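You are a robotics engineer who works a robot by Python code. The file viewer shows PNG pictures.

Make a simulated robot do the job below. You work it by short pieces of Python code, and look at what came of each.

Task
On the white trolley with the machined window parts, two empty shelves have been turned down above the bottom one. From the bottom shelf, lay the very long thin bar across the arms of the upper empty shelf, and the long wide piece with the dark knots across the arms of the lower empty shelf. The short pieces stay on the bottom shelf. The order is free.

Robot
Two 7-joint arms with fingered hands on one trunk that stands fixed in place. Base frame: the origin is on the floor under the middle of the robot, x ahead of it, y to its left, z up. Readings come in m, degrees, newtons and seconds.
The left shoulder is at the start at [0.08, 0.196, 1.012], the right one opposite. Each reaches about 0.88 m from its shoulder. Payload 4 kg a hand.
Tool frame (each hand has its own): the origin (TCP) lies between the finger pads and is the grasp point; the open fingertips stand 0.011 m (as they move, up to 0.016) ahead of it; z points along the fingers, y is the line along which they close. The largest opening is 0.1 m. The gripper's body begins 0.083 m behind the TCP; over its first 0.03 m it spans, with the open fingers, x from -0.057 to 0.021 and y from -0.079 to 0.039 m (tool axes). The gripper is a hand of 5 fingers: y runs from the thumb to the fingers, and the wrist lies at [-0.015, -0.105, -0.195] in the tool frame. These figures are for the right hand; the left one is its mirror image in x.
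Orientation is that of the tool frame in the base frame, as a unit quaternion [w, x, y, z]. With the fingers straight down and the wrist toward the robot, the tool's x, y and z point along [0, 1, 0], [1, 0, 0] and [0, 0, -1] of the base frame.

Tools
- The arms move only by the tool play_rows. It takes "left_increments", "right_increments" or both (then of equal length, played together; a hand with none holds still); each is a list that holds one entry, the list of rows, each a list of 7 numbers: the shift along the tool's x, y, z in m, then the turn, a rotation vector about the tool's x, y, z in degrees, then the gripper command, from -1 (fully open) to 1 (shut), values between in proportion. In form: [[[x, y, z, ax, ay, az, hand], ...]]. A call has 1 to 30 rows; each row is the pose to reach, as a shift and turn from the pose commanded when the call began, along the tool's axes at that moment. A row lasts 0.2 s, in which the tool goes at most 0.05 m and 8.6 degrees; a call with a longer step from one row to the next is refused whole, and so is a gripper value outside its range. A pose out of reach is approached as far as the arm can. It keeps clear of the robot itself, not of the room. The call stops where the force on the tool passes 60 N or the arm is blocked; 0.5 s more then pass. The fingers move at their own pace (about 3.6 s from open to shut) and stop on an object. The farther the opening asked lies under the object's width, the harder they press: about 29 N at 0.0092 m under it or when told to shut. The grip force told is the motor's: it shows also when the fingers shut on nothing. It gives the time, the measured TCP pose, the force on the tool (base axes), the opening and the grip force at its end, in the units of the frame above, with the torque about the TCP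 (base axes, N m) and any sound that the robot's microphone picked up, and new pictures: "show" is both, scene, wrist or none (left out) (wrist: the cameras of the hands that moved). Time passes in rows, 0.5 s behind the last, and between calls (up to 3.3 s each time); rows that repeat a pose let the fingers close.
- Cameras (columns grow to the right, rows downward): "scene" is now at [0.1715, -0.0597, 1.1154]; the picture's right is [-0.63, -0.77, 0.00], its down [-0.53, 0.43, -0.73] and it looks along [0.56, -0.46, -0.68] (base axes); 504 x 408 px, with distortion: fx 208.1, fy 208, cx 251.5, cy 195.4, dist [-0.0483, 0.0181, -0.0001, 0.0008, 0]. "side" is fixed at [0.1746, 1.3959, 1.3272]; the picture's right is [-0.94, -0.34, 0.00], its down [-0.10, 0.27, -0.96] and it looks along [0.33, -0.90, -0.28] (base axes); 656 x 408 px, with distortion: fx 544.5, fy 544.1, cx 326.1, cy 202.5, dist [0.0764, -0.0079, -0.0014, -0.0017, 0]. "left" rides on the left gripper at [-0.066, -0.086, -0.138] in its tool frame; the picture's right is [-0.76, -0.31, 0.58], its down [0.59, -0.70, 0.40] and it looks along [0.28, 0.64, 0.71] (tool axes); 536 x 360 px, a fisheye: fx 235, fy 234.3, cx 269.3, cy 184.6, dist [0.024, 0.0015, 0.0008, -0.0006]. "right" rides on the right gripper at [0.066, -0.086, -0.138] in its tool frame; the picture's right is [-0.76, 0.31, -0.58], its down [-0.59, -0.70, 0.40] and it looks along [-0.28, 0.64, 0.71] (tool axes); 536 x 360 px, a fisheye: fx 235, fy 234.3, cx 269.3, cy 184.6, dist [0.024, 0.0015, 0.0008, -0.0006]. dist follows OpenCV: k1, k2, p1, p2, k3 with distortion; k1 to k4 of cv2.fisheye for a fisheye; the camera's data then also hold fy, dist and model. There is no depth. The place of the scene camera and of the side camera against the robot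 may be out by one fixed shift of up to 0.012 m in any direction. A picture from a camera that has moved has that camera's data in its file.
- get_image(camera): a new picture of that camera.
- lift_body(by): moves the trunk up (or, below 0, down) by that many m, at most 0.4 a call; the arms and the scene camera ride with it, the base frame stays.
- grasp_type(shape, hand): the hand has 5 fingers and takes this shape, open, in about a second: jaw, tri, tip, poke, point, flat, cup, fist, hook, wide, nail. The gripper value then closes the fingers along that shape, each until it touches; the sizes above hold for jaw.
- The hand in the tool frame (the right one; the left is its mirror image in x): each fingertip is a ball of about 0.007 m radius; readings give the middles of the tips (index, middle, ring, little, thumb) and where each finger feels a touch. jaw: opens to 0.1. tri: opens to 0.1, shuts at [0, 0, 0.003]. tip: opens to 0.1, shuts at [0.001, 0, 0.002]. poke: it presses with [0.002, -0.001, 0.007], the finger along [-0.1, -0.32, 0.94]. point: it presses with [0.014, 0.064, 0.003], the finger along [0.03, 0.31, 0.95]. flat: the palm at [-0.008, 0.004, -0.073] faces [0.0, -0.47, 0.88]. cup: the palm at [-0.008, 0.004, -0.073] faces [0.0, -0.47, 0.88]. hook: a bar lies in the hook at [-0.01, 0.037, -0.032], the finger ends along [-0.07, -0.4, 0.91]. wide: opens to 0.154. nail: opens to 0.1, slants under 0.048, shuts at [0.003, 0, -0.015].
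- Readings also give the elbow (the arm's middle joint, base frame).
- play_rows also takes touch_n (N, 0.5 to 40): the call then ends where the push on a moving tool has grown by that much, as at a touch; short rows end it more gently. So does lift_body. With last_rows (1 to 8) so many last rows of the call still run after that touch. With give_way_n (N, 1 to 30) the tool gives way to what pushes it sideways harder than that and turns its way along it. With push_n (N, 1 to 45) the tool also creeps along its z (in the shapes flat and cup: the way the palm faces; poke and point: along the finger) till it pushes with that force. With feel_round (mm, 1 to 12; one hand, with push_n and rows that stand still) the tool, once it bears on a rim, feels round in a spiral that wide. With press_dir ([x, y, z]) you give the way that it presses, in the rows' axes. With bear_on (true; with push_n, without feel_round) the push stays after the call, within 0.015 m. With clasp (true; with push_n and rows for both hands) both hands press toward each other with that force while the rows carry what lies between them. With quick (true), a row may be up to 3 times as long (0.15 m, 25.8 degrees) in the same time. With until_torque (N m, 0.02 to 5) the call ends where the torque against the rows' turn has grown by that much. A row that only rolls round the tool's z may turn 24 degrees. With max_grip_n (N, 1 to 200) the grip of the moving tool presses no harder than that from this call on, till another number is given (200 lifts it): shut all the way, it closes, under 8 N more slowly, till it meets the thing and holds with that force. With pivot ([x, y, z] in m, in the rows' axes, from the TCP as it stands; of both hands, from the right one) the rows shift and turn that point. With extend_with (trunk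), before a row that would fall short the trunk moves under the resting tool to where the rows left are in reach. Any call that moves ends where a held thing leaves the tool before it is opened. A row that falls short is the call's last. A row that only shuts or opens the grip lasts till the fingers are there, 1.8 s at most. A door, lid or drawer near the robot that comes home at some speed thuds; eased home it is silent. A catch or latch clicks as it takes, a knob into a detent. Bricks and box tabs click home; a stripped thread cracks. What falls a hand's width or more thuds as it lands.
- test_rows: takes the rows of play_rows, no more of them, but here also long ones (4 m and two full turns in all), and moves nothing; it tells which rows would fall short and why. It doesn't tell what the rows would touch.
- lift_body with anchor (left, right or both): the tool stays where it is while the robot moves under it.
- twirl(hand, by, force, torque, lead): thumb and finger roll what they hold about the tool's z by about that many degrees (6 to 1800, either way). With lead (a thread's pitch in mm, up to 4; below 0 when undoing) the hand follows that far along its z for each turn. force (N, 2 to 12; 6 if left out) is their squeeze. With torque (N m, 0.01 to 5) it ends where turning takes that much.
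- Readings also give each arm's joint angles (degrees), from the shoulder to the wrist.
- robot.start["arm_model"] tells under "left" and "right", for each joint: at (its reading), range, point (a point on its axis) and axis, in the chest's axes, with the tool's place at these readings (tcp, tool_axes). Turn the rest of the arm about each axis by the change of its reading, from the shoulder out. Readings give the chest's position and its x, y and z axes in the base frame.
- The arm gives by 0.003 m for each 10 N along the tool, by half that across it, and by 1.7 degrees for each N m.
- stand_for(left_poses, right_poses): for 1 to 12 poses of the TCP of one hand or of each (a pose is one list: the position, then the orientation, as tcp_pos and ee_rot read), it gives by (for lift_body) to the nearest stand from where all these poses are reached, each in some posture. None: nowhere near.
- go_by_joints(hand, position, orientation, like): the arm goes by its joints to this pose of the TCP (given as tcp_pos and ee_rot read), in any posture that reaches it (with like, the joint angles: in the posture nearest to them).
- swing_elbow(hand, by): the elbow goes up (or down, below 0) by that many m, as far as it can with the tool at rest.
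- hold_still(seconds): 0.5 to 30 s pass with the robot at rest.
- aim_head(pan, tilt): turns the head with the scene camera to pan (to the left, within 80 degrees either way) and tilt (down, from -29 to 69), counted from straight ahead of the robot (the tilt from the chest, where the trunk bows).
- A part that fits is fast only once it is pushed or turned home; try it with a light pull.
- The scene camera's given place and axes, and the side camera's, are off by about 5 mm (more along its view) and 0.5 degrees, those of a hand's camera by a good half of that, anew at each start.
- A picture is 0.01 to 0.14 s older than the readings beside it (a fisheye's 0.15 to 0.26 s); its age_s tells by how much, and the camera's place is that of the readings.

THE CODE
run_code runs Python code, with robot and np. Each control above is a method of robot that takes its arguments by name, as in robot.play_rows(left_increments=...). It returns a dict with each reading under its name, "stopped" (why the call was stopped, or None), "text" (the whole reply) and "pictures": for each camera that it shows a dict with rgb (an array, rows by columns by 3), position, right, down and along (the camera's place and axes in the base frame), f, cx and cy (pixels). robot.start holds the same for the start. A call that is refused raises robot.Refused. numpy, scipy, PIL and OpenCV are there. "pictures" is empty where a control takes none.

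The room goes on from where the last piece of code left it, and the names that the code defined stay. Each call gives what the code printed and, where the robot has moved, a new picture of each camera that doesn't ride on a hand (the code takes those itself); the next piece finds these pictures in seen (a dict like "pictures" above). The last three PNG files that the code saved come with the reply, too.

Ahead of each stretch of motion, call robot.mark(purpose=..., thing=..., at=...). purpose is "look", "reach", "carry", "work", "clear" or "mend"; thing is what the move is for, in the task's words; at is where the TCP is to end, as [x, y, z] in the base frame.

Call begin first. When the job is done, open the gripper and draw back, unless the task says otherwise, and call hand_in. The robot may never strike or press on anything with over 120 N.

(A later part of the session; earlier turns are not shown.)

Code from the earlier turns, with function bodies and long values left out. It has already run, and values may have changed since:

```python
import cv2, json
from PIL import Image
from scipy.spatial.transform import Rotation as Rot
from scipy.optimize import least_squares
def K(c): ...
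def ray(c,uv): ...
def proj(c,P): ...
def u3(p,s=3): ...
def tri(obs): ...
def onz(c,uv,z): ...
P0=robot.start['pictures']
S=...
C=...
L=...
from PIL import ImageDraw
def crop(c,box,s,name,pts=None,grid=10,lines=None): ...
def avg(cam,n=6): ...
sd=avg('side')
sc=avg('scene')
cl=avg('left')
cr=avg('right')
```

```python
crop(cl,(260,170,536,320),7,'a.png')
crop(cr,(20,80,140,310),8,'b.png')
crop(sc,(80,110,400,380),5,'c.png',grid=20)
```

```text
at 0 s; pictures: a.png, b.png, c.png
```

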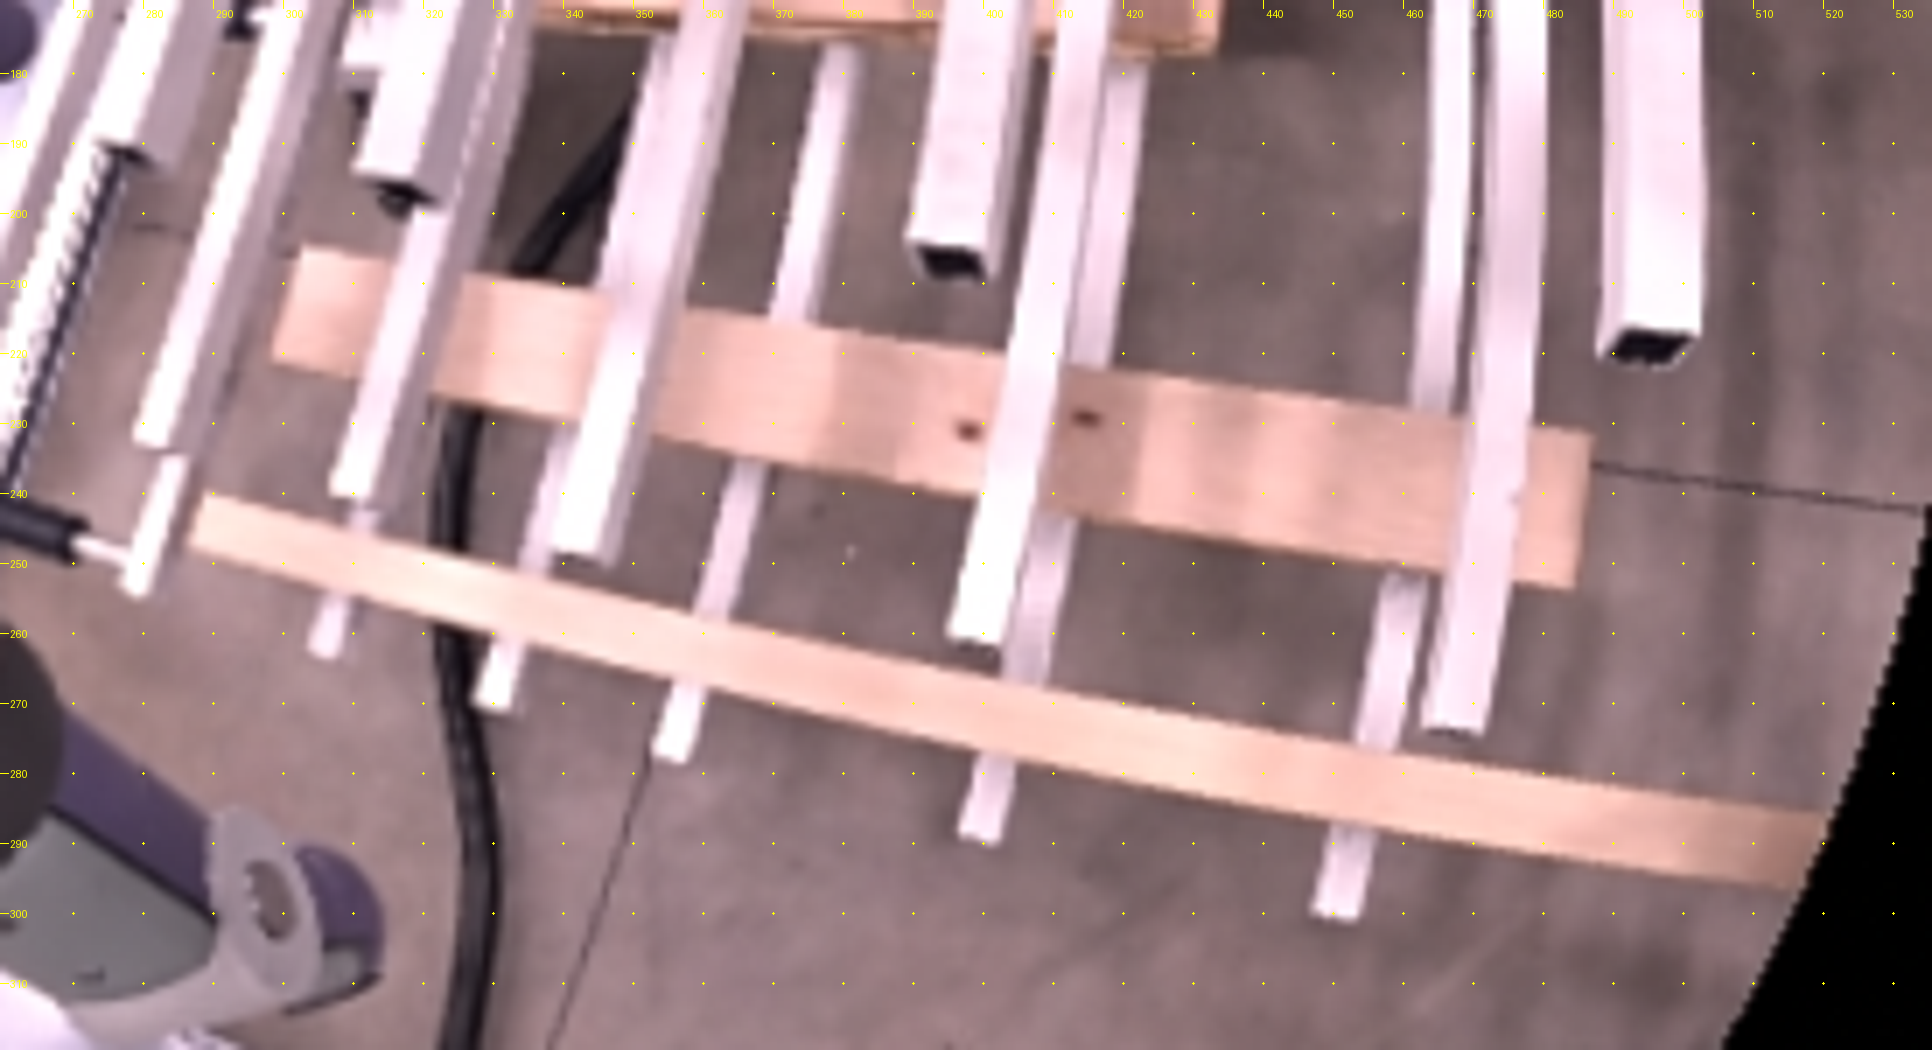

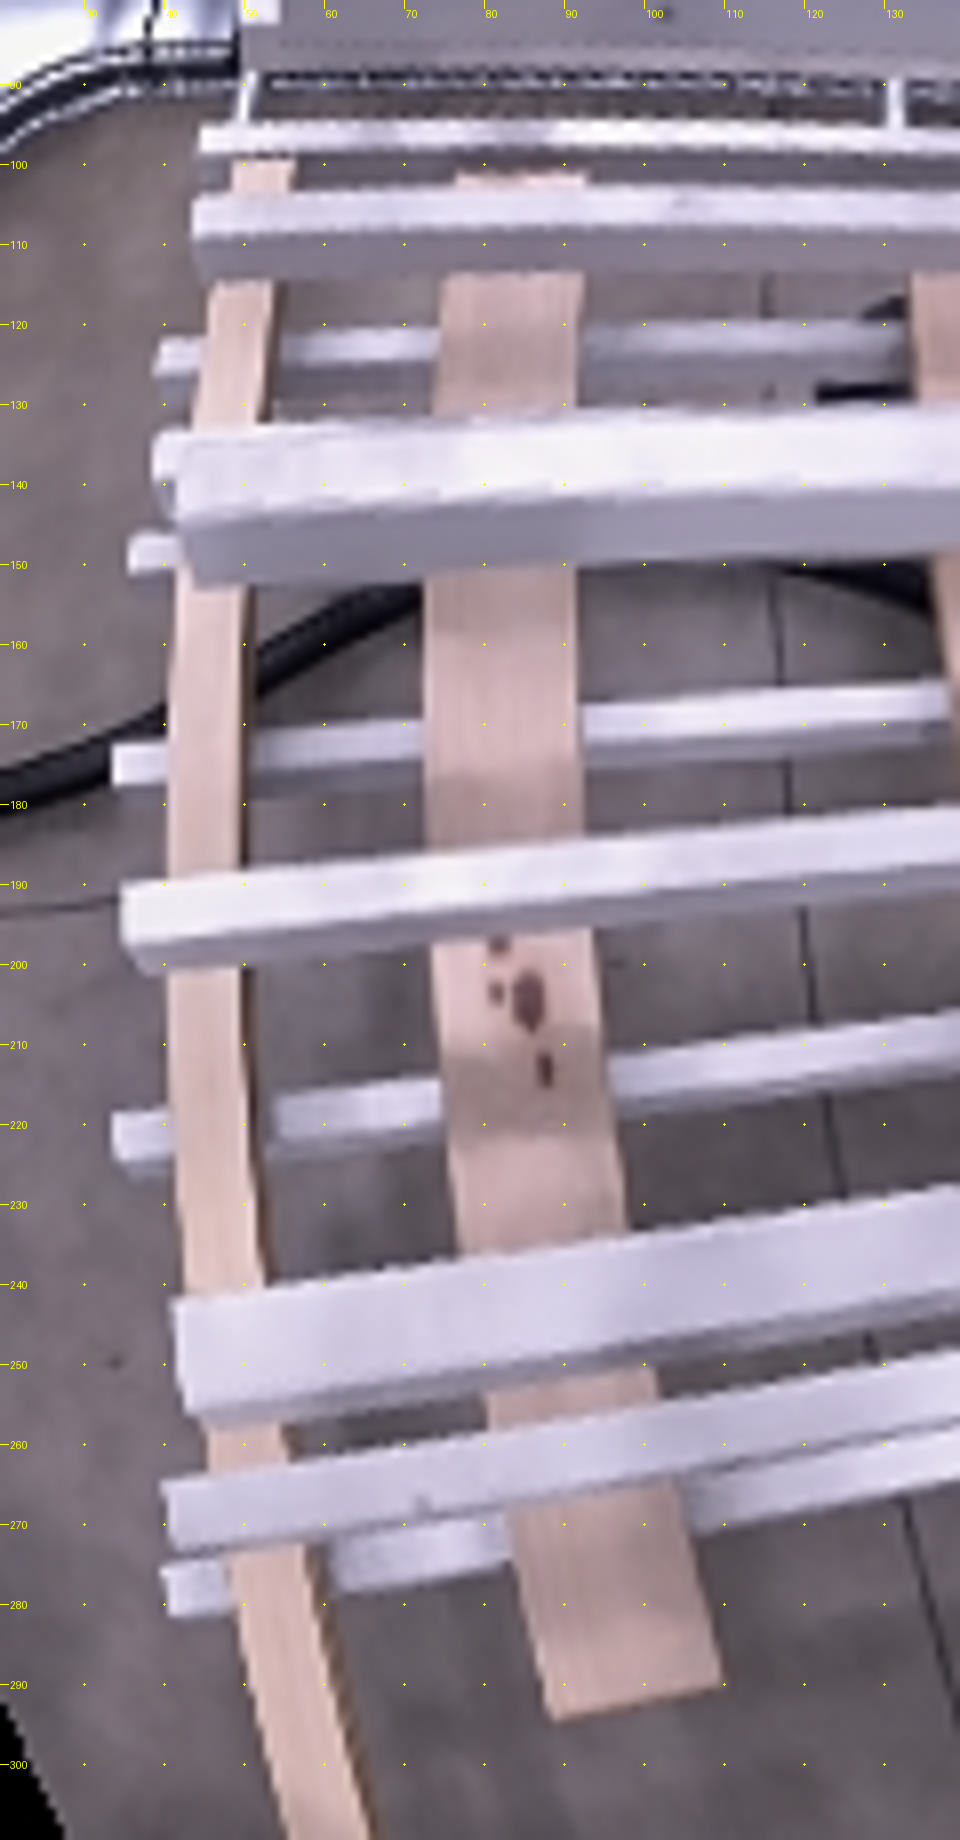

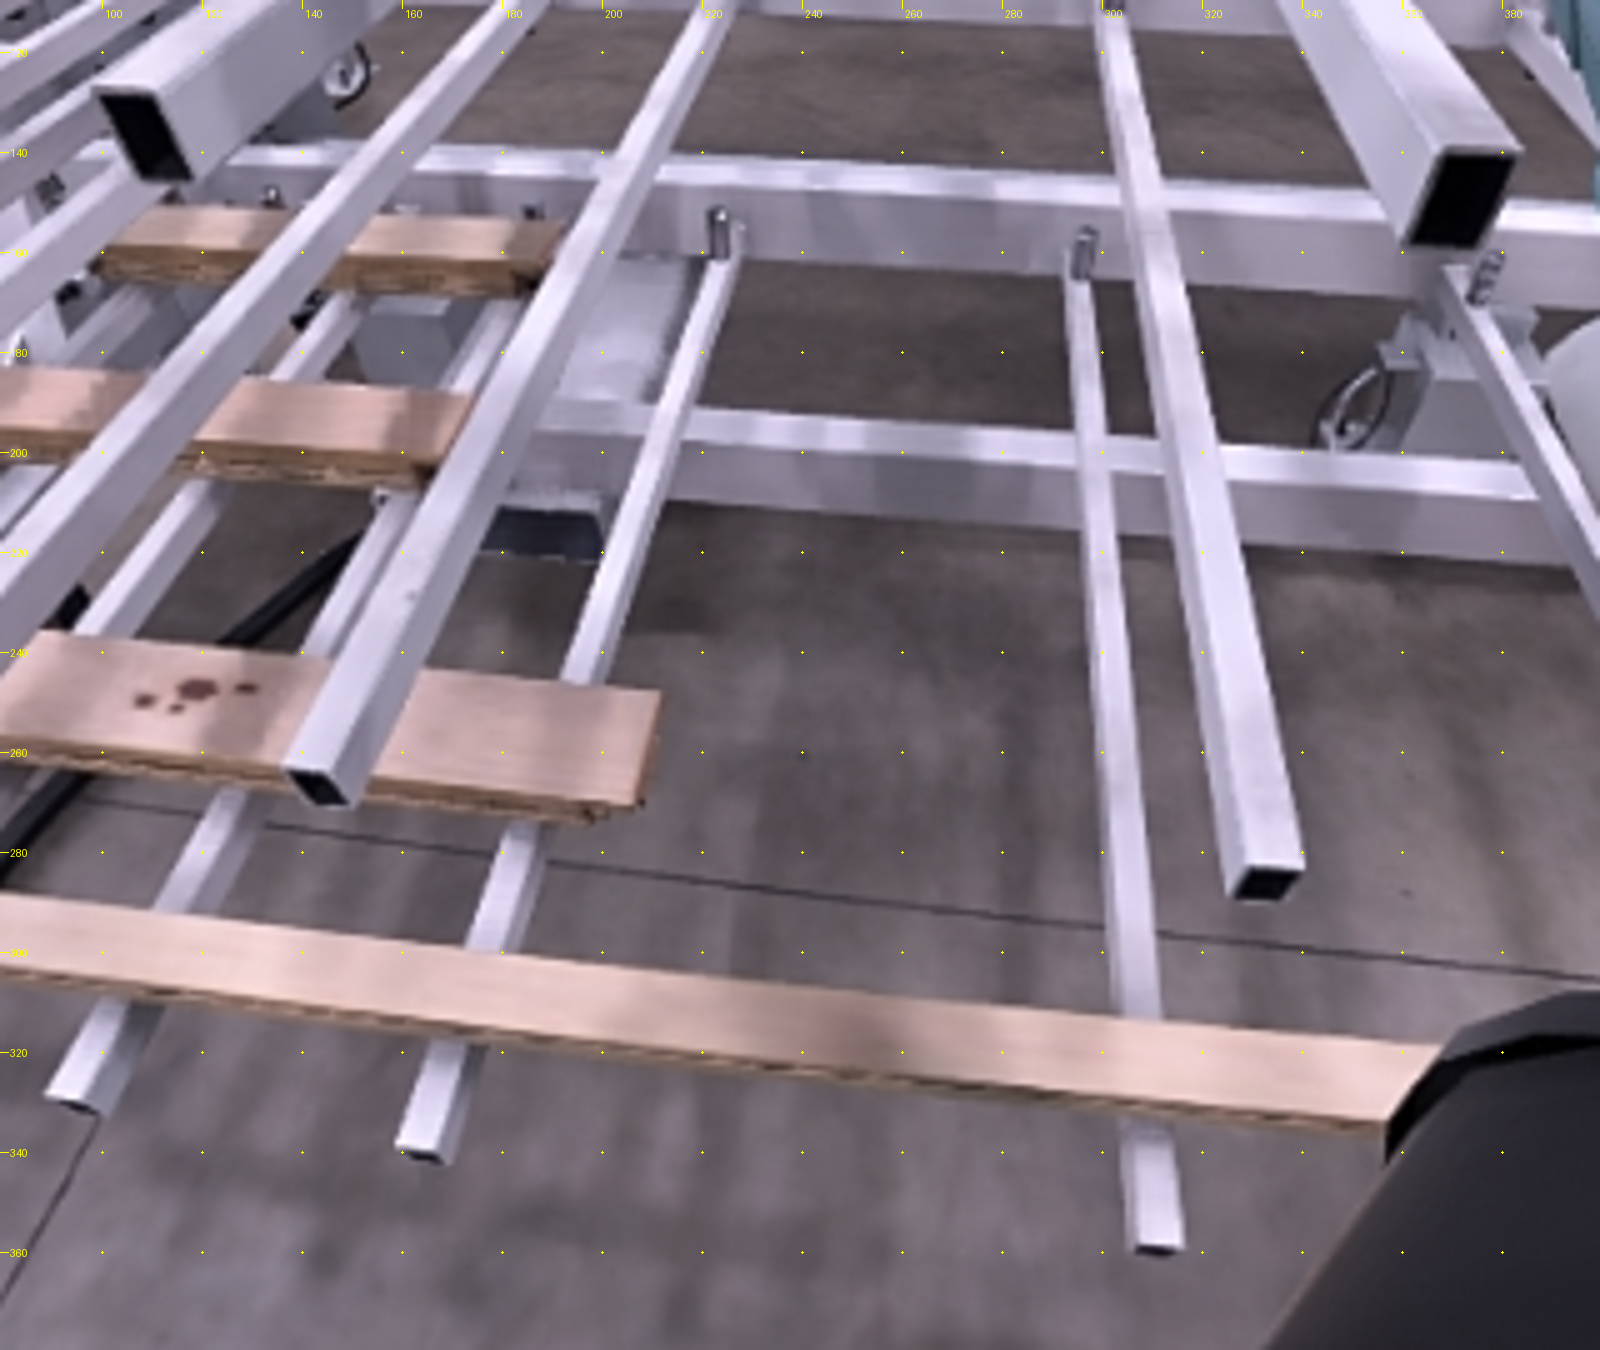

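```python
def cp(o,s): return lambda X,Y:(o[0]+X/s-.5,o[1]+Y/s-.5)
fl=cp((260,170),7); fr=cp((20,80),8); f8=cp((0,210),8); f5=cp((80,110),5); s12=cp((160,300),12); s8=cp((370,255),8)
OB=[]
for k,p in dict(U3=(117,144),U4=(387,176),U5=(946,241),U6=(1659,328),M2=(150,446),M3=(348,495),M4=(573,549),M5=(974,639),M6=(1456,731),B1=(133,597),B2=(322,657),B3=(491,708),B4=(669,761),B5=(979,841),B6=(1338,918),wfl=(302,245),wnl=(271,359),wfr=(1594,434),wnr=(1575,589),k1=(968,431),k4=(1086,417),bfl=(205,490),bnl=(187,546)).items(): OB.append(('l',k,fl(*p)))
for k,p in dict(U5=(175,478),U6=(177,1350),M5=(121,914),M6=(166,1515),M4=(152,455),M3=(192,217),M2=(199,140),B2=(155,358),B3=(128,553),B4=(111,765),B5=(112,1137),B6=(165,1591),wfl=(587,174),wnl=(456,174),wfr=(724,1682),wnr=(552,1722),k1=(498,944),k2=(496,993),k3=(528,1000),k4=(545,1070),bnl=(233,159),bfl=(293,159)).items(): OB.append(('r',k,fr(*p)))
for k,p in dict(M5=(428,347),M6=(1127,428),B4=(243,893),B5=(738,954),B6=(1302,1036),wfl=(174,157),wnl=(3,308),wfr=(1697,306),wnr=(1652,474),k1=(871,321),k2=(921,333),k3=(956,302),k4=(1035,300)).items(): OB.append(('c',k,f8(*p)))
for k,p in dict(U6=(126,86),U7=(1482,149),M7=(1272,865),B7=(1157,1243)).items(): OB.append(('c',k,f5(*p)))
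for k,p in S.items(): OB.append(('s',k+'c',u3(p)))
for k,p in dict(wfl=s12(172,292),wnl=s12(229,445),wfr=s8(236,179),wnr=s8(326,250),bfl=s12(247,662),bnl=s12(284,747)).items(): OB.append(('s',k,p))
for k,a,b in [('U6p',(891,336),(661,85)),('U7p',(1121,320),(938,88)),('U5p',(759,342),(524,86)),('U4p',(628,348),(403,88)),('U1p',(311,363),(157,85)),('M6p',(915,514),(666,290)),('M7p',(1141,495),(913,298)),('M5p',(783,527),(543,288)),('B7p',(1162,659),(891,468))]:
    OB.append(('s',k,u3(a)));OB.append(('c',k,u3(b)))
CAM={'s':sd,'c':sc,'l':cl,'r':cr}
SIG={'s':(0.009,0.5),'c':(0.009,0.5),'l':(0.003,0.3),'r':(0.003,0.3)}
free=['wfl','wnl','wfr','wnr','k1','k2','k3','k4','bfl','bnl']
def adj(c,d):
    R=Rot.from_rotvec(np.radians(d[3:6])); o=dict(c); o['position']=c['position']+d[:3]
    for a in ('right','down','along'): o[a]=R.apply(c[a])
    return o
def unpack(x):
    return dict(th=x[0],u=x[1:9],v=dict(zip('BMU',x[9:12])),z=dict(zip('BMU',x[12:15])),h=x[15],pv=x[16],pz=x[17],F=dict(zip(free,x[18:18+3*len(free)].reshape(-1,3))),D=dict(zip(CAM,x[18+3*len(free):].reshape(-1,6))))
def pt(m,k):
    if k in m['F']: return m['F'][k]
    eu=np.array([np.cos(m['th']),np.sin(m['th']),0]); ev=np.array([eu[1],-eu[0],0])
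    v=m['v'][k[0]];z=m['z'][k[0]]
    if k.endswith('c'): z-=m['h']
    if k.endswith('p'): z+=m['pz']; v+=m['pv']
    return eu*m['u'][int(k[1])-1]+ev*v+np.array([0,0,z])
def res(x):
    m=unpack(x); cs={k:adj(CAM[k],m['D'][k]) for k in CAM}; r=[]
    for c,k,p in OB: r+=list((proj(cs[c],pt(m,k))[0]-p)/0.4)
    for k in CAM: r+=list(m['D'][k][:3]/SIG[k][0])+list(m['D'][k][3:]/SIG[k][1])
    return np.array(r)
x0=np.r_[0.795,[1.0,.86,.75,.64,.47,.29,-.05,-.4],[.25,.32,.39],[.558,.784,1.008],.015,.75,.05,np.concatenate([tri([(CAM[c],p) for c,kk,p in OB if kk==k])[0] for k in free]),np.zeros(24)]
sol=least_squares(res,x0,loss='soft_l1'); m=unpack(sol.x); r=res(sol.x)
print('rms px',np.sqrt(np.mean(r[:-24]**2))*.4)
for i,(c,k,p) in enumerate(OB):
    if np.hypot(*r[2*i:2*i+2])*.4>0.9: print('  out',c,k,r[2*i:2*i+2]*.4)
print(np.degrees(m['th']),{k:m[k] for k in('u','v','z','h','pv','pz','D')})
eu=np.array([np.cos(m['th']),np.sin(m['th']),0]); ev=np.array([eu[1],-eu[0],0]); ez=np.array([0,0,1.])
def T(p): return np.stack([np.array(p)@eu,np.array(p)@ev,np.array(p)@ez],-1)
def B(u,v=None,z=None):
    if v is None: q=np.array(u,float); return q[...,0:1]*eu+q[...,1:2]*ev+q[...,2:3]*ez
    return u*eu+v*ev+z*ez
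for k in free: print(k,T(m['F'][k]))
CS={k:adj(CAM[k],m['D'][k]) for k in CAM}
zb=m['F']['bnl'][2]
for p in [s8(1386,123),s8(1444,152)]: print('bar right',T(onz(CS['s'],p,zb)))
for p in [f8(0,565),f8(0,675),f8(1000,666),f8(1000,787),f8(1839,770),f8(1839,890),f5(1400,1043),f5(1380,1121)]: print('bar edge scene',T(onz(CS['c'],p,zb)))
for p in [fl(900,665),fl(900,730),fl(1700,805),fl(1700,876)]: print('bar edge left',T(onz(CS['l'],p,zb)))
```

```text
rms px 2.1674432894346
  out l wfl [0.901  0.0829]
  out r M2 [  4.6994 -16.5578]
  out c wfl [-17.1355  -2.5626]
  out c wnl [-19.6136  -2.5157]
  out c wnr [0.0885 0.9027]
  out c U7 [-1.498  -0.1168]
  out s M7p [ 0.0372 -1.5512]
44.97318942898623 {'u': array([ 0.9906,  0.8521,  0.7429,  0.6391,  0.4755,  0.2965, -0.0449, -0.4083]), 'v': {'B': np.float64(0.24250700696078525), 'M': np.float64(0.3140193574316349), 'U': np.float64(0.38549970903578046)}, 'z': {'B': np.float64(0.5559675839022501), 'M': np.float64(0.7807151021360255), 'U': np.float64(1.005389526366472)}, 'h': np.float64(0.010709225099350114), 'pv': np.float64(0.7326381873604125), 'pz': np.float64(0.05359946763555204), 'D': {'s': array([-0.011 , -0.0026,  0.0017,  0.1064,  0.1017,  0.0162]), 'c': array([-0.0115,  0.0076,  0.0076,  0.1896,  0.0013,  0.2629]), 'l': array([ 0.0002, -0.    ,  0.0003, -0.3133, -0.1757, -0.0564]), 'r': array([ 0.0015, -0.0003, -0.0012,  0.0992, -0.0573, -0.3781])}}
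wfl [0.9143 0.4691 0.6067]
wnl [0.9148 0.4    0.6051]
wfr [0.2237 0.4648 0.6101]
wnr [0.2234 0.3976 0.6091]
k1 [0.521  0.4261 0.6079]
k2 [0.4996 0.4232 0.6082]
k3 [0.4947 0.4367 0.6081]
k4 [0.4657 0.4411 0.6083]
bfl [0.9277 0.3133 0.6087]
bnl [0.9273 0.2802 0.609 ]
bar right [-0.2313  0.3203  0.609 ]
bar right [-0.2302  0.2897  0.609 ]
bar edge scene [0.7483 0.3104 0.609 ]
bar edge scene [0.7135 0.28   0.609 ]
bar edge scene [0.4078 0.3156 0.609 ]
bar edge scene [0.3892 0.2828 0.609 ]
bar edge scene [0.1466 0.3156 0.609 ]
bar edge scene [0.141  0.2844 0.609 ]
bar edge scene [-0.1485  0.3178  0.609 ]
bar edge scene [-0.132   0.2858  0.609 ]
bar edge left [0.5273 0.3123 0.609 ]
bar edge left [0.5193 0.2831 0.609 ]
bar edge left [0.1474 0.314  0.609 ]
bar edge left [0.1409 0.2849 0.609 ]
at 0 s; pictures: none, as the robot has not moved
```

```python
OB=[(c,('B1' if (c,k)==('r','M2') else k),p) for c,k,p in OB if (c,k) not in [('c','wfl'),('c','wnl')]]
sol=least_squares(res,sol.x,loss='soft_l1'); m=unpack(sol.x); r=res(sol.x)
print('rms px',np.sqrt(np.mean(r[:-24]**2))*.4)
print(np.degrees(m['th']),{k:m[k] for k in('u','v','z','h','pv','pz','D')})
eu=np.array([np.cos(m['th']),np.sin(m['th']),0]); ev=np.array([eu[1],-eu[0],0])
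for k in free: print(k,T(m['F'][k]))
CS={k:adj(CAM[k],m['D'][k]) for k in CAM}
def onv(c,uv,v):
    o,d=ray(c,uv);return o+d*(v-o@ev)/(d@ev)
print('bar profile (side, at v=.281)')
for p in [(700,648),(700,680),(700,730),(700,850)]: print(T(onv(CS['s'],s12(*p),.281)))
print('wide profile')
for p in [(700,340),(700,460),(700,495),(700,530)]: print(T(onv(CS['s'],s12(*p),.399)))
print('shorts')
for p in [(505,860),(515,885),(930,783),(955,803),(454,783),(462,800),(845,717),(864,733)]: print(T(onz(CS['s'],u3(p),.608)))
print('handles')
for p,z in [((130,597),.99),((138,490),.99),((175,930),.766),((175,748),.766),((208,1008),.54)]: print(T(onz(CS['s'],u3(p),z)))
for k in ['left_tcp_pos','right_tcp_pos','left_elbow','right_elbow','chest position']: print(k,T(robot.start[k]))
print(T([.08,.196,1.012]),T([.08,-.196,1.012]))
crop(sd,(380,0,656,408),4,'a.png',grid=20)
```

```text
rms px 0.24879758557266488
44.93493361968247 {'u': array([ 0.992 ,  0.8535,  0.744 ,  0.64  ,  0.4762,  0.2971, -0.0445, -0.4085]), 'v': {'B': np.float64(0.2428964027334109), 'M': np.float64(0.3142928000443825), 'U': np.float64(0.38567081434219086)}, 'z': {'B': np.float64(0.554455777448666), 'M': np.float64(0.7797390131604788), 'U': np.float64(1.004642645586342)}, 'h': np.float64(0.0089921018521475), 'pv': np.float64(0.7341866751233476), 'pz': np.float64(0.05313112357598321), 'D': {'s': array([-0.0091, -0.0025,  0.006 ,  0.2256,  0.1722, -0.0099]), 'c': array([-0.0105,  0.0085,  0.0067,  0.1147,  0.0652,  0.1839]), 'l': array([ 0.    ,  0.    ,  0.0001, -0.3236, -0.2512, -0.0447]), 'r': array([ 0.0016, -0.0004, -0.0014,  0.0654, -0.1591, -0.2737])}}
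wfl [0.9162 0.4672 0.6094]
wnl [0.9164 0.3986 0.6082]
wfr [0.2243 0.4655 0.6094]
wnr [0.2239 0.3985 0.6086]
k1 [0.522  0.4267 0.6058]
k2 [0.5008 0.4239 0.606 ]
k3 [0.4959 0.4375 0.6058]
k4 [0.4668 0.4419 0.6061]
bfl [0.9288 0.3132 0.6091]
bnl [0.9283 0.2802 0.6095]
bar profile (side, at v=.281)
[0.8471 0.281  0.608 ]
[0.8474 0.281  0.6009]
[0.848  0.281  0.5898]
[0.8493 0.281  0.5629]
wide profile
[0.8173 0.399  0.6081]
[0.8188 0.399  0.5793]
[0.8192 0.399  0.5709]
[0.8196 0.399  0.5624]
shorts
[0.8908 0.7071 0.608 ]
[0.8917 0.6457 0.608 ]
[0.4248 0.7065 0.608 ]
[0.4221 0.6434 0.608 ]
[0.9078 0.9343 0.608 ]
[0.9069 0.8813 0.608 ]
[0.4374 0.9458 0.608 ]
[0.4359 0.8839 0.608 ]
handles
[1.1669 0.4405 0.99  ]
[1.1662 0.825  0.99  ]
[1.1658 0.3481 0.766 ]
[1.165  0.7353 0.766 ]
[1.1651 0.6551 0.54  ]
left_tcp_pos [0.5091 0.2653 1.2667]
right_tcp_pos [0.2344 0.5945 1.2412]
left_elbow [ 0.4687 -0.0133  1.2084]
right_elbow [-0.0188  0.4934  1.1735]
chest position [0.0435 0.0431 1.016 ]
[ 0.1951 -0.0822  1.012 ] [-0.0818  0.1953  1.012 ]
at 0 s; pictures: a.png
```

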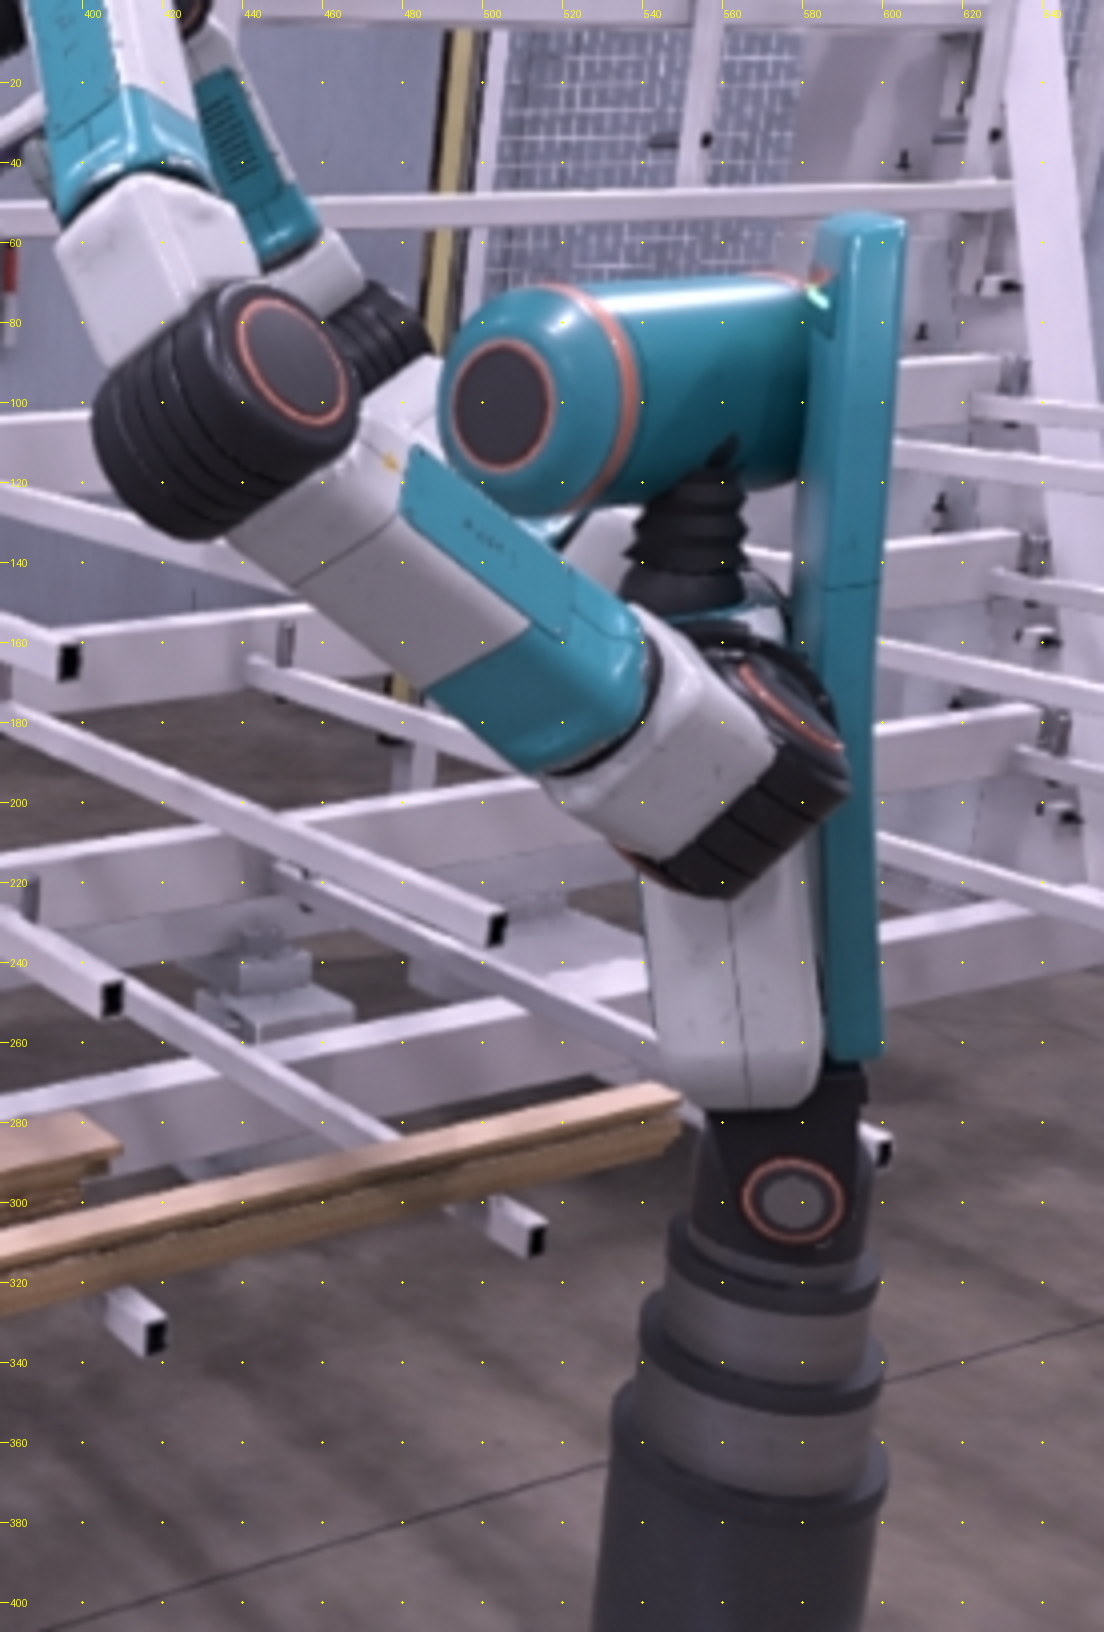

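```python
from scipy.spatial.transform import Slerp
from scipy.interpolate import PchipInterpolator
def Rq(q): return Rot.from_quat([q[1],q[2],q[3],q[0]])
def qR(R): q=R.as_quat(); return [float(q[3]),float(q[0]),float(q[1]),float(q[2])]
R0=Rot.from_matrix(np.stack([eu,ev,-ez],1))
def Rt(tilt=0,yaw=0,roll=0):
    # tilt>0: fingers lean into the shelf (wrist lower and farther out); yaw about world z; roll about ev
    return Rot.from_rotvec(ez*np.radians(yaw))*Rot.from_rotvec(ev*np.radians(roll))*R0*Rot.from_rotvec([-np.radians(tilt),0,0])
print(T(Rt(15).apply([0,0,1])))
last=robot.start
cmd={'p':np.array(last['left_tcp_pos']),'R':Rq(last['left_ee_rot']),'g':-1.0}
def gval(op): return float(np.clip(1-2*op/0.1,-1,1))
def path(wps,vmax=0.04,wmax=6.0,ramp=3,start=None):
    s=start or cmd
    Ps=np.array([s['p']]+[w[0] for w in wps]); Rs=Rot.concatenate([s['R']]+[w[1] for w in wps]); G=[s['g']]+[w[2] for w in wps]
    d=np.maximum(np.linalg.norm(np.diff(Ps,axis=0),axis=1)/vmax,np.degrees((Rs[:-1].inv()*Rs[1:]).magnitude())/wmax)
    t=np.r_[0,np.cumsum(np.maximum(d,1e-3))]
    fp=PchipInterpolator(t,Ps); fR=Slerp(t,Rs)
    n=int(np.ceil(t[-1]+ramp)); k=np.arange(n)
    w=np.minimum(1,np.minimum(k+1,n-k)/(ramp+1.)); tt=np.minimum(np.cumsum(w)/w.sum()*t[-1],t[-1])
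    return [(fp(x),fR(x),float(np.interp(x,t,G))) for x in tt]
def rows(ps,start=None):
    s=start or cmd; Ri=s['R'].inv()
    return [[float(a) for a in np.r_[Ri.apply(p-s['p']),np.degrees((Ri*R).as_rotvec()),g]] for p,R,g in ps]
def show(r):
    print('stopped:',r['stopped'],'t',r['t'])
    R=Rq(r['left_ee_rot'])
    print('tcp uvz',T(r['left_tcp_pos']),'rot vs R0 (tool axes)',np.degrees((R0.inv()*R).as_rotvec()))
    print('F uvz',T(r['left_force']),'Tq uvz',T(r['left_torque']),'open',r['left_opening'],'grip',r['left_grip_force'])
    print('joints',r['left_joint angles'],'elbow',T(r['left_elbow']))
    print('R tcp',T(r['right_tcp_pos']),'R elbow',T(r['right_elbow']),'RF',r['right_force'],'chest',r['chest position'],r['chest axes'][2])
    print({k:v for k,v in r.items() if k.startswith('left_') and ('touch' in k or 'tips' in k or 'feel' in k) or 'sound' in k})
def play(ps,**kw):
    global last
    assert len(ps)<=30,len(ps)
    r=robot.play_rows(left_increments=[rows(ps)],**kw); last=r
    if r['stopped'] is None: cmd.update(p=ps[-1][0],R=ps[-1][1],g=ps[-1][2])
    else: cmd.update(p=np.array(r['left_tcp_pos']),R=Rq(r['left_ee_rot']),g=ps[-1][2])
    show(r); return r
AM=robot.start['arm_model']
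def fk(hand,q,cpos,cax):
    a=AM[hand]; R=Rot.identity(); t=np.zeros(3); pts=[]
    for i in range(7):
        p=np.array(a['point'][i]); pts.append(R.apply(p)+t)
        Ri=Rot.from_rotvec(np.array(a['axis'][i])*np.radians(q[i]-a['at'][i]))
        t=R.apply(p-Ri.apply(p))+t; R=R*Ri
    C=Rot.from_matrix(np.array(cax).T)
    return C.apply(R.apply(a['tcp'])+t)+cpos, C*R*Rot.from_matrix(np.array(a['tool_axes']).T), C.apply(np.array(pts))+cpos
def ik(hand,p,R,q0,cpos,cax):
    rg=np.array(AM[hand]['range'])
    def f(q):
        P,RR,_=fk(hand,q,cpos,cax); return np.r_[(P-p)*1000,np.degrees((RR.inv()*R).as_rotvec())*5,(q-q0)*0.03]
    s=least_squares(f,np.clip(q0,rg[:,0]+.01,rg[:,1]-.01),bounds=(rg[:,0],rg[:,1])); return s.x,np.linalg.norm(s.fun[:6])
go=gval(0.075)
wp=[(B(.44,.215,1.08),Rt(10,20),-1),(B(.375,.215,.80),Rt(8),go),(B(.347,.285,.665),Rt(5),go)]
ps=path(wp,vmax=.043); print(len(ps))
tr=robot.test_rows(left_increments=[rows(ps)]); print({k:v for k,v in tr.items() if k!='pictures'})
q=np.array(last['left_joint angles'])
for p,R,g in ps:
    q,e=ik('left',p,R,q,last['chest position'],last['chest axes']); pts=fk('left',q,last['chest position'],last['chest axes'])[2]
    print(T(p),q.round(),round(e,1),'elb',T(pts[3]),'wr',T(pts[5]))
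def pose(p,R): return [float(x) for x in p]+qR(R)
for nm,pp in [('bar',pose(B(.345,.30,.578),Rt(0))),('barup',pose(B(.345,.33,1.06),Rt(0))),('barplace',pose(B(.345,.5,1.03),Rt(0))),('wide',pose(B(.565,.432,.582),Rt(15))),('wide0',pose(B(.565,.432,.582),Rt(0)))]:
    print(nm,robot.stand_for(left_poses=[pp])['text'])
```

```text
[-0.      0.2588 -0.9659]
19
{'stopped': None, 'text': 'left hand would fall short: row 11, 12, 13, 14, 15 (row 11: joint 4 at its end (1 is at the shoulder); short by 0.01 m and 1.0 degrees; another posture of the arm reaches the last pose; with extend_with the robot looks for a place from which the rows are in reach)\nleft fingertips at the last pose, as now bent (base frame): [[0.479, 0.0, 0.67], [0.493, 0.01, 0.666], [0.505, 0.021, 0.67], [0.511, 0.037, 0.69], [0.404, 0.083, 0.657]]', 'left hand would fall short': 'row 11, 12, 13, 14, 15 (row 11: joint 4 at its end (1 is at the shoulder); short by 0.01 m and 1.0 degrees; another posture of the arm reaches the last pose; with extend_with the robot looks for a place from which the rows are in reach)', 'left fingertips at the last pose, as now bent (base frame)': [[0.479, 0.0, 0.67], [0.493, 0.01, 0.666], [0.505, 0.021, 0.67], [0.511, 0.037, 0.69], [0.404, 0.083, 0.657]]}
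[0.5053 0.2618 1.2578] [ 137.   31.  -62.   74.   80. -115.   39.] 0.0 elb [ 0.4763 -0.0198  1.2018] wr [0.4417 0.1743 1.4517]
[0.4975 0.2551 1.2398] [ 134.   34.  -60.   81.   82. -113.   41.] 0.0 elb [ 0.4889 -0.0332  1.1861] wr [0.4361 0.1621 1.4319]
[0.486  0.2456 1.2127] [ 131.   39.  -58.   91.   85. -111.   43.] 0.0 elb [ 0.5037 -0.0524  1.1634] wr [0.4283 0.1445 1.4018]
[0.4712 0.2343 1.1762] [ 126.   45.  -56.  102.   87. -107.   45.] 0.0 elb [ 0.5176 -0.0774  1.1344] wr [0.4193 0.123  1.3612]
[0.4576 0.2249 1.1392] [ 121.   50.  -54.  112.   89. -101.   45.] 0.0 elb [ 0.5262 -0.1028  1.1066] wr [0.4124 0.1042 1.3199]
[0.4458 0.2179 1.1017] [115.  56. -52. 121.  90. -95.  44.] 0.0 elb [ 0.53   -0.1291  1.0801] wr [0.4081 0.0883 1.2781]
[0.436  0.2133 1.0637] [110.  60. -52. 127.  89. -89.  43.] 0.0 elb [ 0.5297 -0.1527  1.0577] wr [0.4059 0.0787 1.2378]
[0.4263 0.2096 1.0246] [105.  64. -52. 133.  88. -83.  42.] 0.0 elb [ 0.5271 -0.1715  1.0401] wr [0.403  0.0746 1.1993]
[0.4165 0.2067 0.9846] [100.  67. -54. 138.  85. -78.  41.] 0.0 elb [ 0.5229 -0.1889  1.0246] wr [0.4    0.0716 1.16  ]
[0.4067 0.2051 0.9443] [ 94.  70. -56. 142.  81. -72.  40.] 0.0 elb [ 0.5182 -0.203   1.0108] wr [0.397  0.0702 1.1204]
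[0.3972 0.205  0.904 ] [ 90.  71. -60. 144.  76. -67.  38.] 2.4 elb [ 0.5146 -0.2116  0.9994] wr [0.3967 0.0723 1.0817]
[0.3883 0.2068 0.8643] [ 88.  72. -67. 144.  71. -61.  36.] 8.5 elb [ 0.5134 -0.2136  0.9915] wr [0.4006 0.0794 1.0438]
[0.38   0.2108 0.8255] [ 86.  71. -74. 144.  64. -55.  35.] 8.2 elb [ 0.5134 -0.2117  0.9822] wr [0.3988 0.0844 1.0044]
[0.3727 0.2177 0.7881] [ 81.  70. -79. 144.  55. -53.  37.] 2.4 elb [ 0.5146 -0.204   0.9666] wr [0.39   0.0889 0.9671]
[0.3653 0.2309 0.7519] [ 77.  65. -81. 142.  46. -53.  40.] 0.0 elb [ 0.5176 -0.184   0.9443] wr [0.3803 0.1029 0.9327]
[0.3577 0.25   0.7166] [ 73.  60. -83. 138.  40. -53.  42.] 0.0 elb [ 0.5186 -0.1577  0.9195] wr [0.3727 0.1244 0.8991]
[0.3522 0.2668 0.6906] [ 70.  55. -84. 134.  36. -53.  43.] 0.0 elb [ 0.517  -0.1364  0.9009] wr [0.3672 0.1432 0.8744]
[0.3487 0.2788 0.6735] [ 69.  52. -85. 131.  34. -53.  43.] 0.0 elb [ 0.5147 -0.122   0.8889] wr [0.3637 0.1565 0.8581]
[0.347 0.285 0.665] [ 68.  51. -85. 129.  33. -53.  43.] 0.0 elb [ 0.5132 -0.1149  0.8831] wr [0.362  0.1632 0.8501]
bar by: 0.0
barup by: 0.0
barplace by: 0.1
wide by: -0.1
wide0 by: -0.2
at 0 s; pictures: scene, side
```

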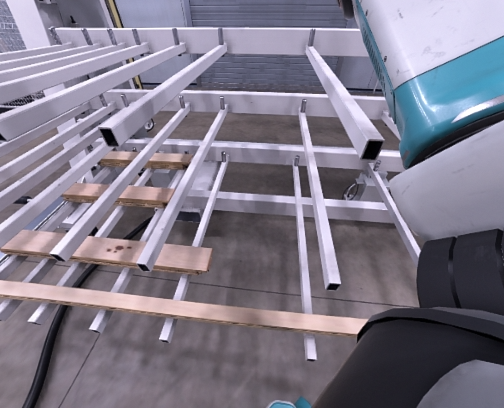

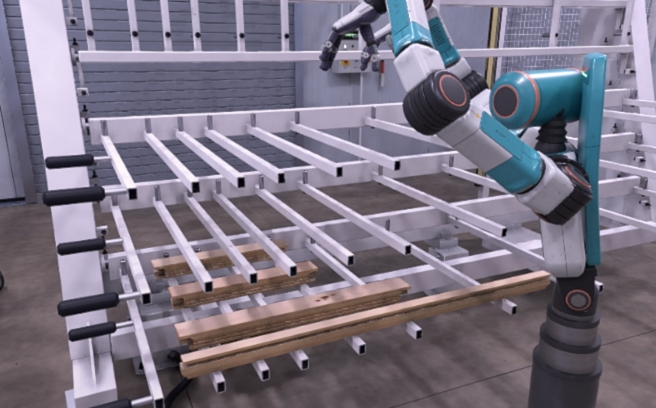

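```python
cp0,ca0=robot.start['chest position'],robot.start['chest axes']
for q4 in (2,10,20,30,40,60,144):
    q=np.array(AM['left']['at']);q[3]=q4;pts=fk('left',q,cp0,ca0)[2];print(q4,np.linalg.norm(pts[5]-pts[1]))
qq=np.array([68,51,-85,129,33,-53,43.])
for tilt in (0,10,15,20,25):
  for u in (.565,.545):
    p=B(u,.432,.582);R=Rt(tilt)
    q,e=ik('left',p,R,qq,cp0,ca0);pts=fk('left',q,cp0,ca0)[2]
    print(tilt,u,q.round(),round(e,1),'elb',T(pts[3]),'wr',T(pts[5]),np.linalg.norm(pts[5]-pts[1]).round(3),robot.stand_for(left_poses=[pose(p,R)])['text'])
wp=[(B(.46,.23,1.08),Rt(5,20),-1),(B(.42,.235,.80),Rt(0),go),(B(.55,.3,.67),Rt(15),go),(B(.565,.41,.63),Rt(15),go),(B(.565,.432,.582),Rt(15),go)]
print(robot.test_rows(left_increments=[rows(wp)])['text'])
```

```text
2 0.6609331557180222
10 0.6627726398654459
20 0.660538771701008
30 0.6532857297638118
40 0.6410689847301296
60 0.602155553208521
144 0.26307211874778824
0 0.565 [ 69.  24. -68.  57.  74. -45. -21.] 0.1 elb [0.4743 0.0348 0.8472] wr [0.5799 0.3268 0.777 ] 0.609 by: -0.2
0 0.545 [ 70.  26. -72.  62.  72. -43. -15.] 0.1 elb [0.4783 0.0277 0.8491] wr [0.5599 0.3268 0.777 ] 0.596 by: -0.1
10 0.565 [ 64.  28. -66.  62.  78. -35. -26.] 0.1 elb [0.4758 0.0033 0.8312] wr [0.5799 0.2945 0.7558] 0.596 by: -0.1
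10 0.545 [ 66.  30. -72.  67.  75. -32. -18.] 0.1 elb [ 0.4818 -0.0029  0.8379] wr [0.5599 0.2945 0.7558] 0.584 by: -0.1
15 0.565 [ 61.  29. -62.  64.  81. -31. -32.] 0.1 elb [ 0.4713 -0.0095  0.8191] wr [0.5799 0.2799 0.7431] 0.593 by: -0.1
15 0.545 [ 63.  31. -70.  68.  78. -27. -23.] 0.1 elb [ 0.4794 -0.0159  0.8287] wr [0.5599 0.2799 0.7431] 0.58 by: -0.1
20 0.565 [ 56.  29. -56.  64.  85. -29. -40.] 0.1 elb [ 0.4612 -0.0198  0.8021] wr [0.5799 0.2665 0.7293] 0.591 by: -0.1
20 0.545 [ 59.  31. -64.  69.  82. -24. -31.] 0.1 elb [ 0.4708 -0.0276  0.8125] wr [0.5599 0.2665 0.7293] 0.578 by: -0.1
25 0.565 [  80.   33. -107.   64.   27.   10.   53.] 0.1 elb [0.5075 0.0001 0.8917] wr [0.5799 0.2543 0.7143] 0.591 by: -0.1
25 0.545 [  78.   34. -104.   69.   29.    6.   48.] 0.1 elb [ 0.5073 -0.0089  0.8853] wr [0.5599 0.2543 0.7143] 0.579 by: -0.1
every row is in reach
left fingertips at the last pose, as now bent (base frame): [[0.736, 0.05, 0.596], [0.75, 0.06, 0.592], [0.762, 0.072, 0.596], [0.766, 0.09, 0.615], [0.664, 0.131, 0.564]]
at 0 s; pictures: scene, side
```

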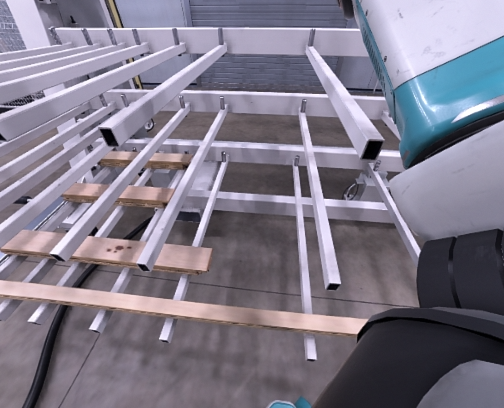

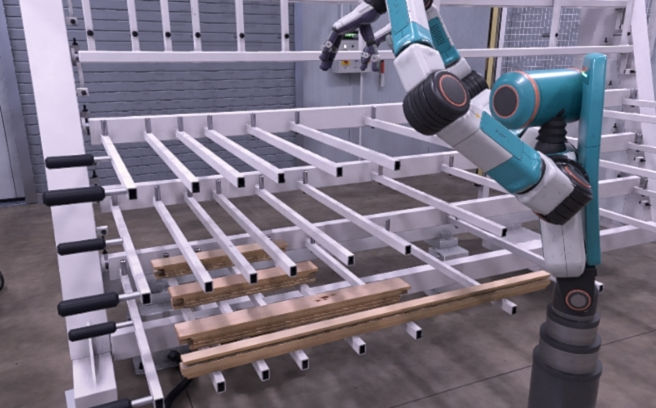

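```python
go=gval(0.072)
wp=[(B(.46,.235,1.06),Rt(3,15),gval(.09)),(B(.385,.24,.80),Rt(0),go),(B(.343,.294,.655),Rt(0),go)]
ps=path(wp,vmax=.043); print(len(ps))
t=robot.test_rows(left_increments=[rows(ps)])['text'];print(t)
if t.startswith('every'):
    robot.mark(purpose='reach',thing='very long thin bar',at=[float(x) for x in B(.341,.299,.578)])
    r=play(ps)
    c1=avg('left',4); 
    pts=[B(u,v,.608) for u in np.arange(-.2,.93,.05) for v in (.2835-(u-.35)*.005,.3145-(u-.35)*.005)]+[B(u,m['v'][s],m['z'][s]) for u in m['u'] for s in 'BM']+[m['F'][k] for k in free]
    crop(c1,(0,0,536,360),3,'a.png',pts=proj(c1,pts),grid=50)
    s1=avg('side',4); crop(s1,(330,150,600,360),6,'b.png',grid=20)
```

```text
19
every row is in reach
left fingertips at the last pose, as now bent (base frame): [[0.483, -0.01, 0.655], [0.496, 0.001, 0.651], [0.509, 0.012, 0.655], [0.516, 0.026, 0.676], [0.407, 0.074, 0.652]]
stopped: None t 5.0
tcp uvz [0.3426 0.2934 0.6545] rot vs R0 (tool axes) [ 0.1313 -0.3176 -0.0933]
F uvz [-0.2827  0.1417 -0.4   ] Tq uvz [ 0.0071 -0.0071  0.    ] open 0.0703 grip 0.1
joints [75.5, 46.6, -92.0, 126.0, 37.6, -55.5, 45.7] elbow [ 0.5207 -0.0811  0.8986]
R tcp [0.2344 0.595  1.2411] R elbow [-0.021   0.4952  1.1743] RF [-0.3, -0.4, -0.3] chest [0.0614, -0.0004, 1.0168] [0.2015, -0.0001, 0.9795]
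{'left_fingertips': [[-0.0064, 0.0431, 0.0034], [0.0107, 0.043, 0.0043], [0.0266, 0.044, 0.0007], [0.0425, 0.0425, -0.0159], [0.0005, -0.0446, 0.0024]]}
at 5 s; pictures: scene, side, a.png, b.png
```

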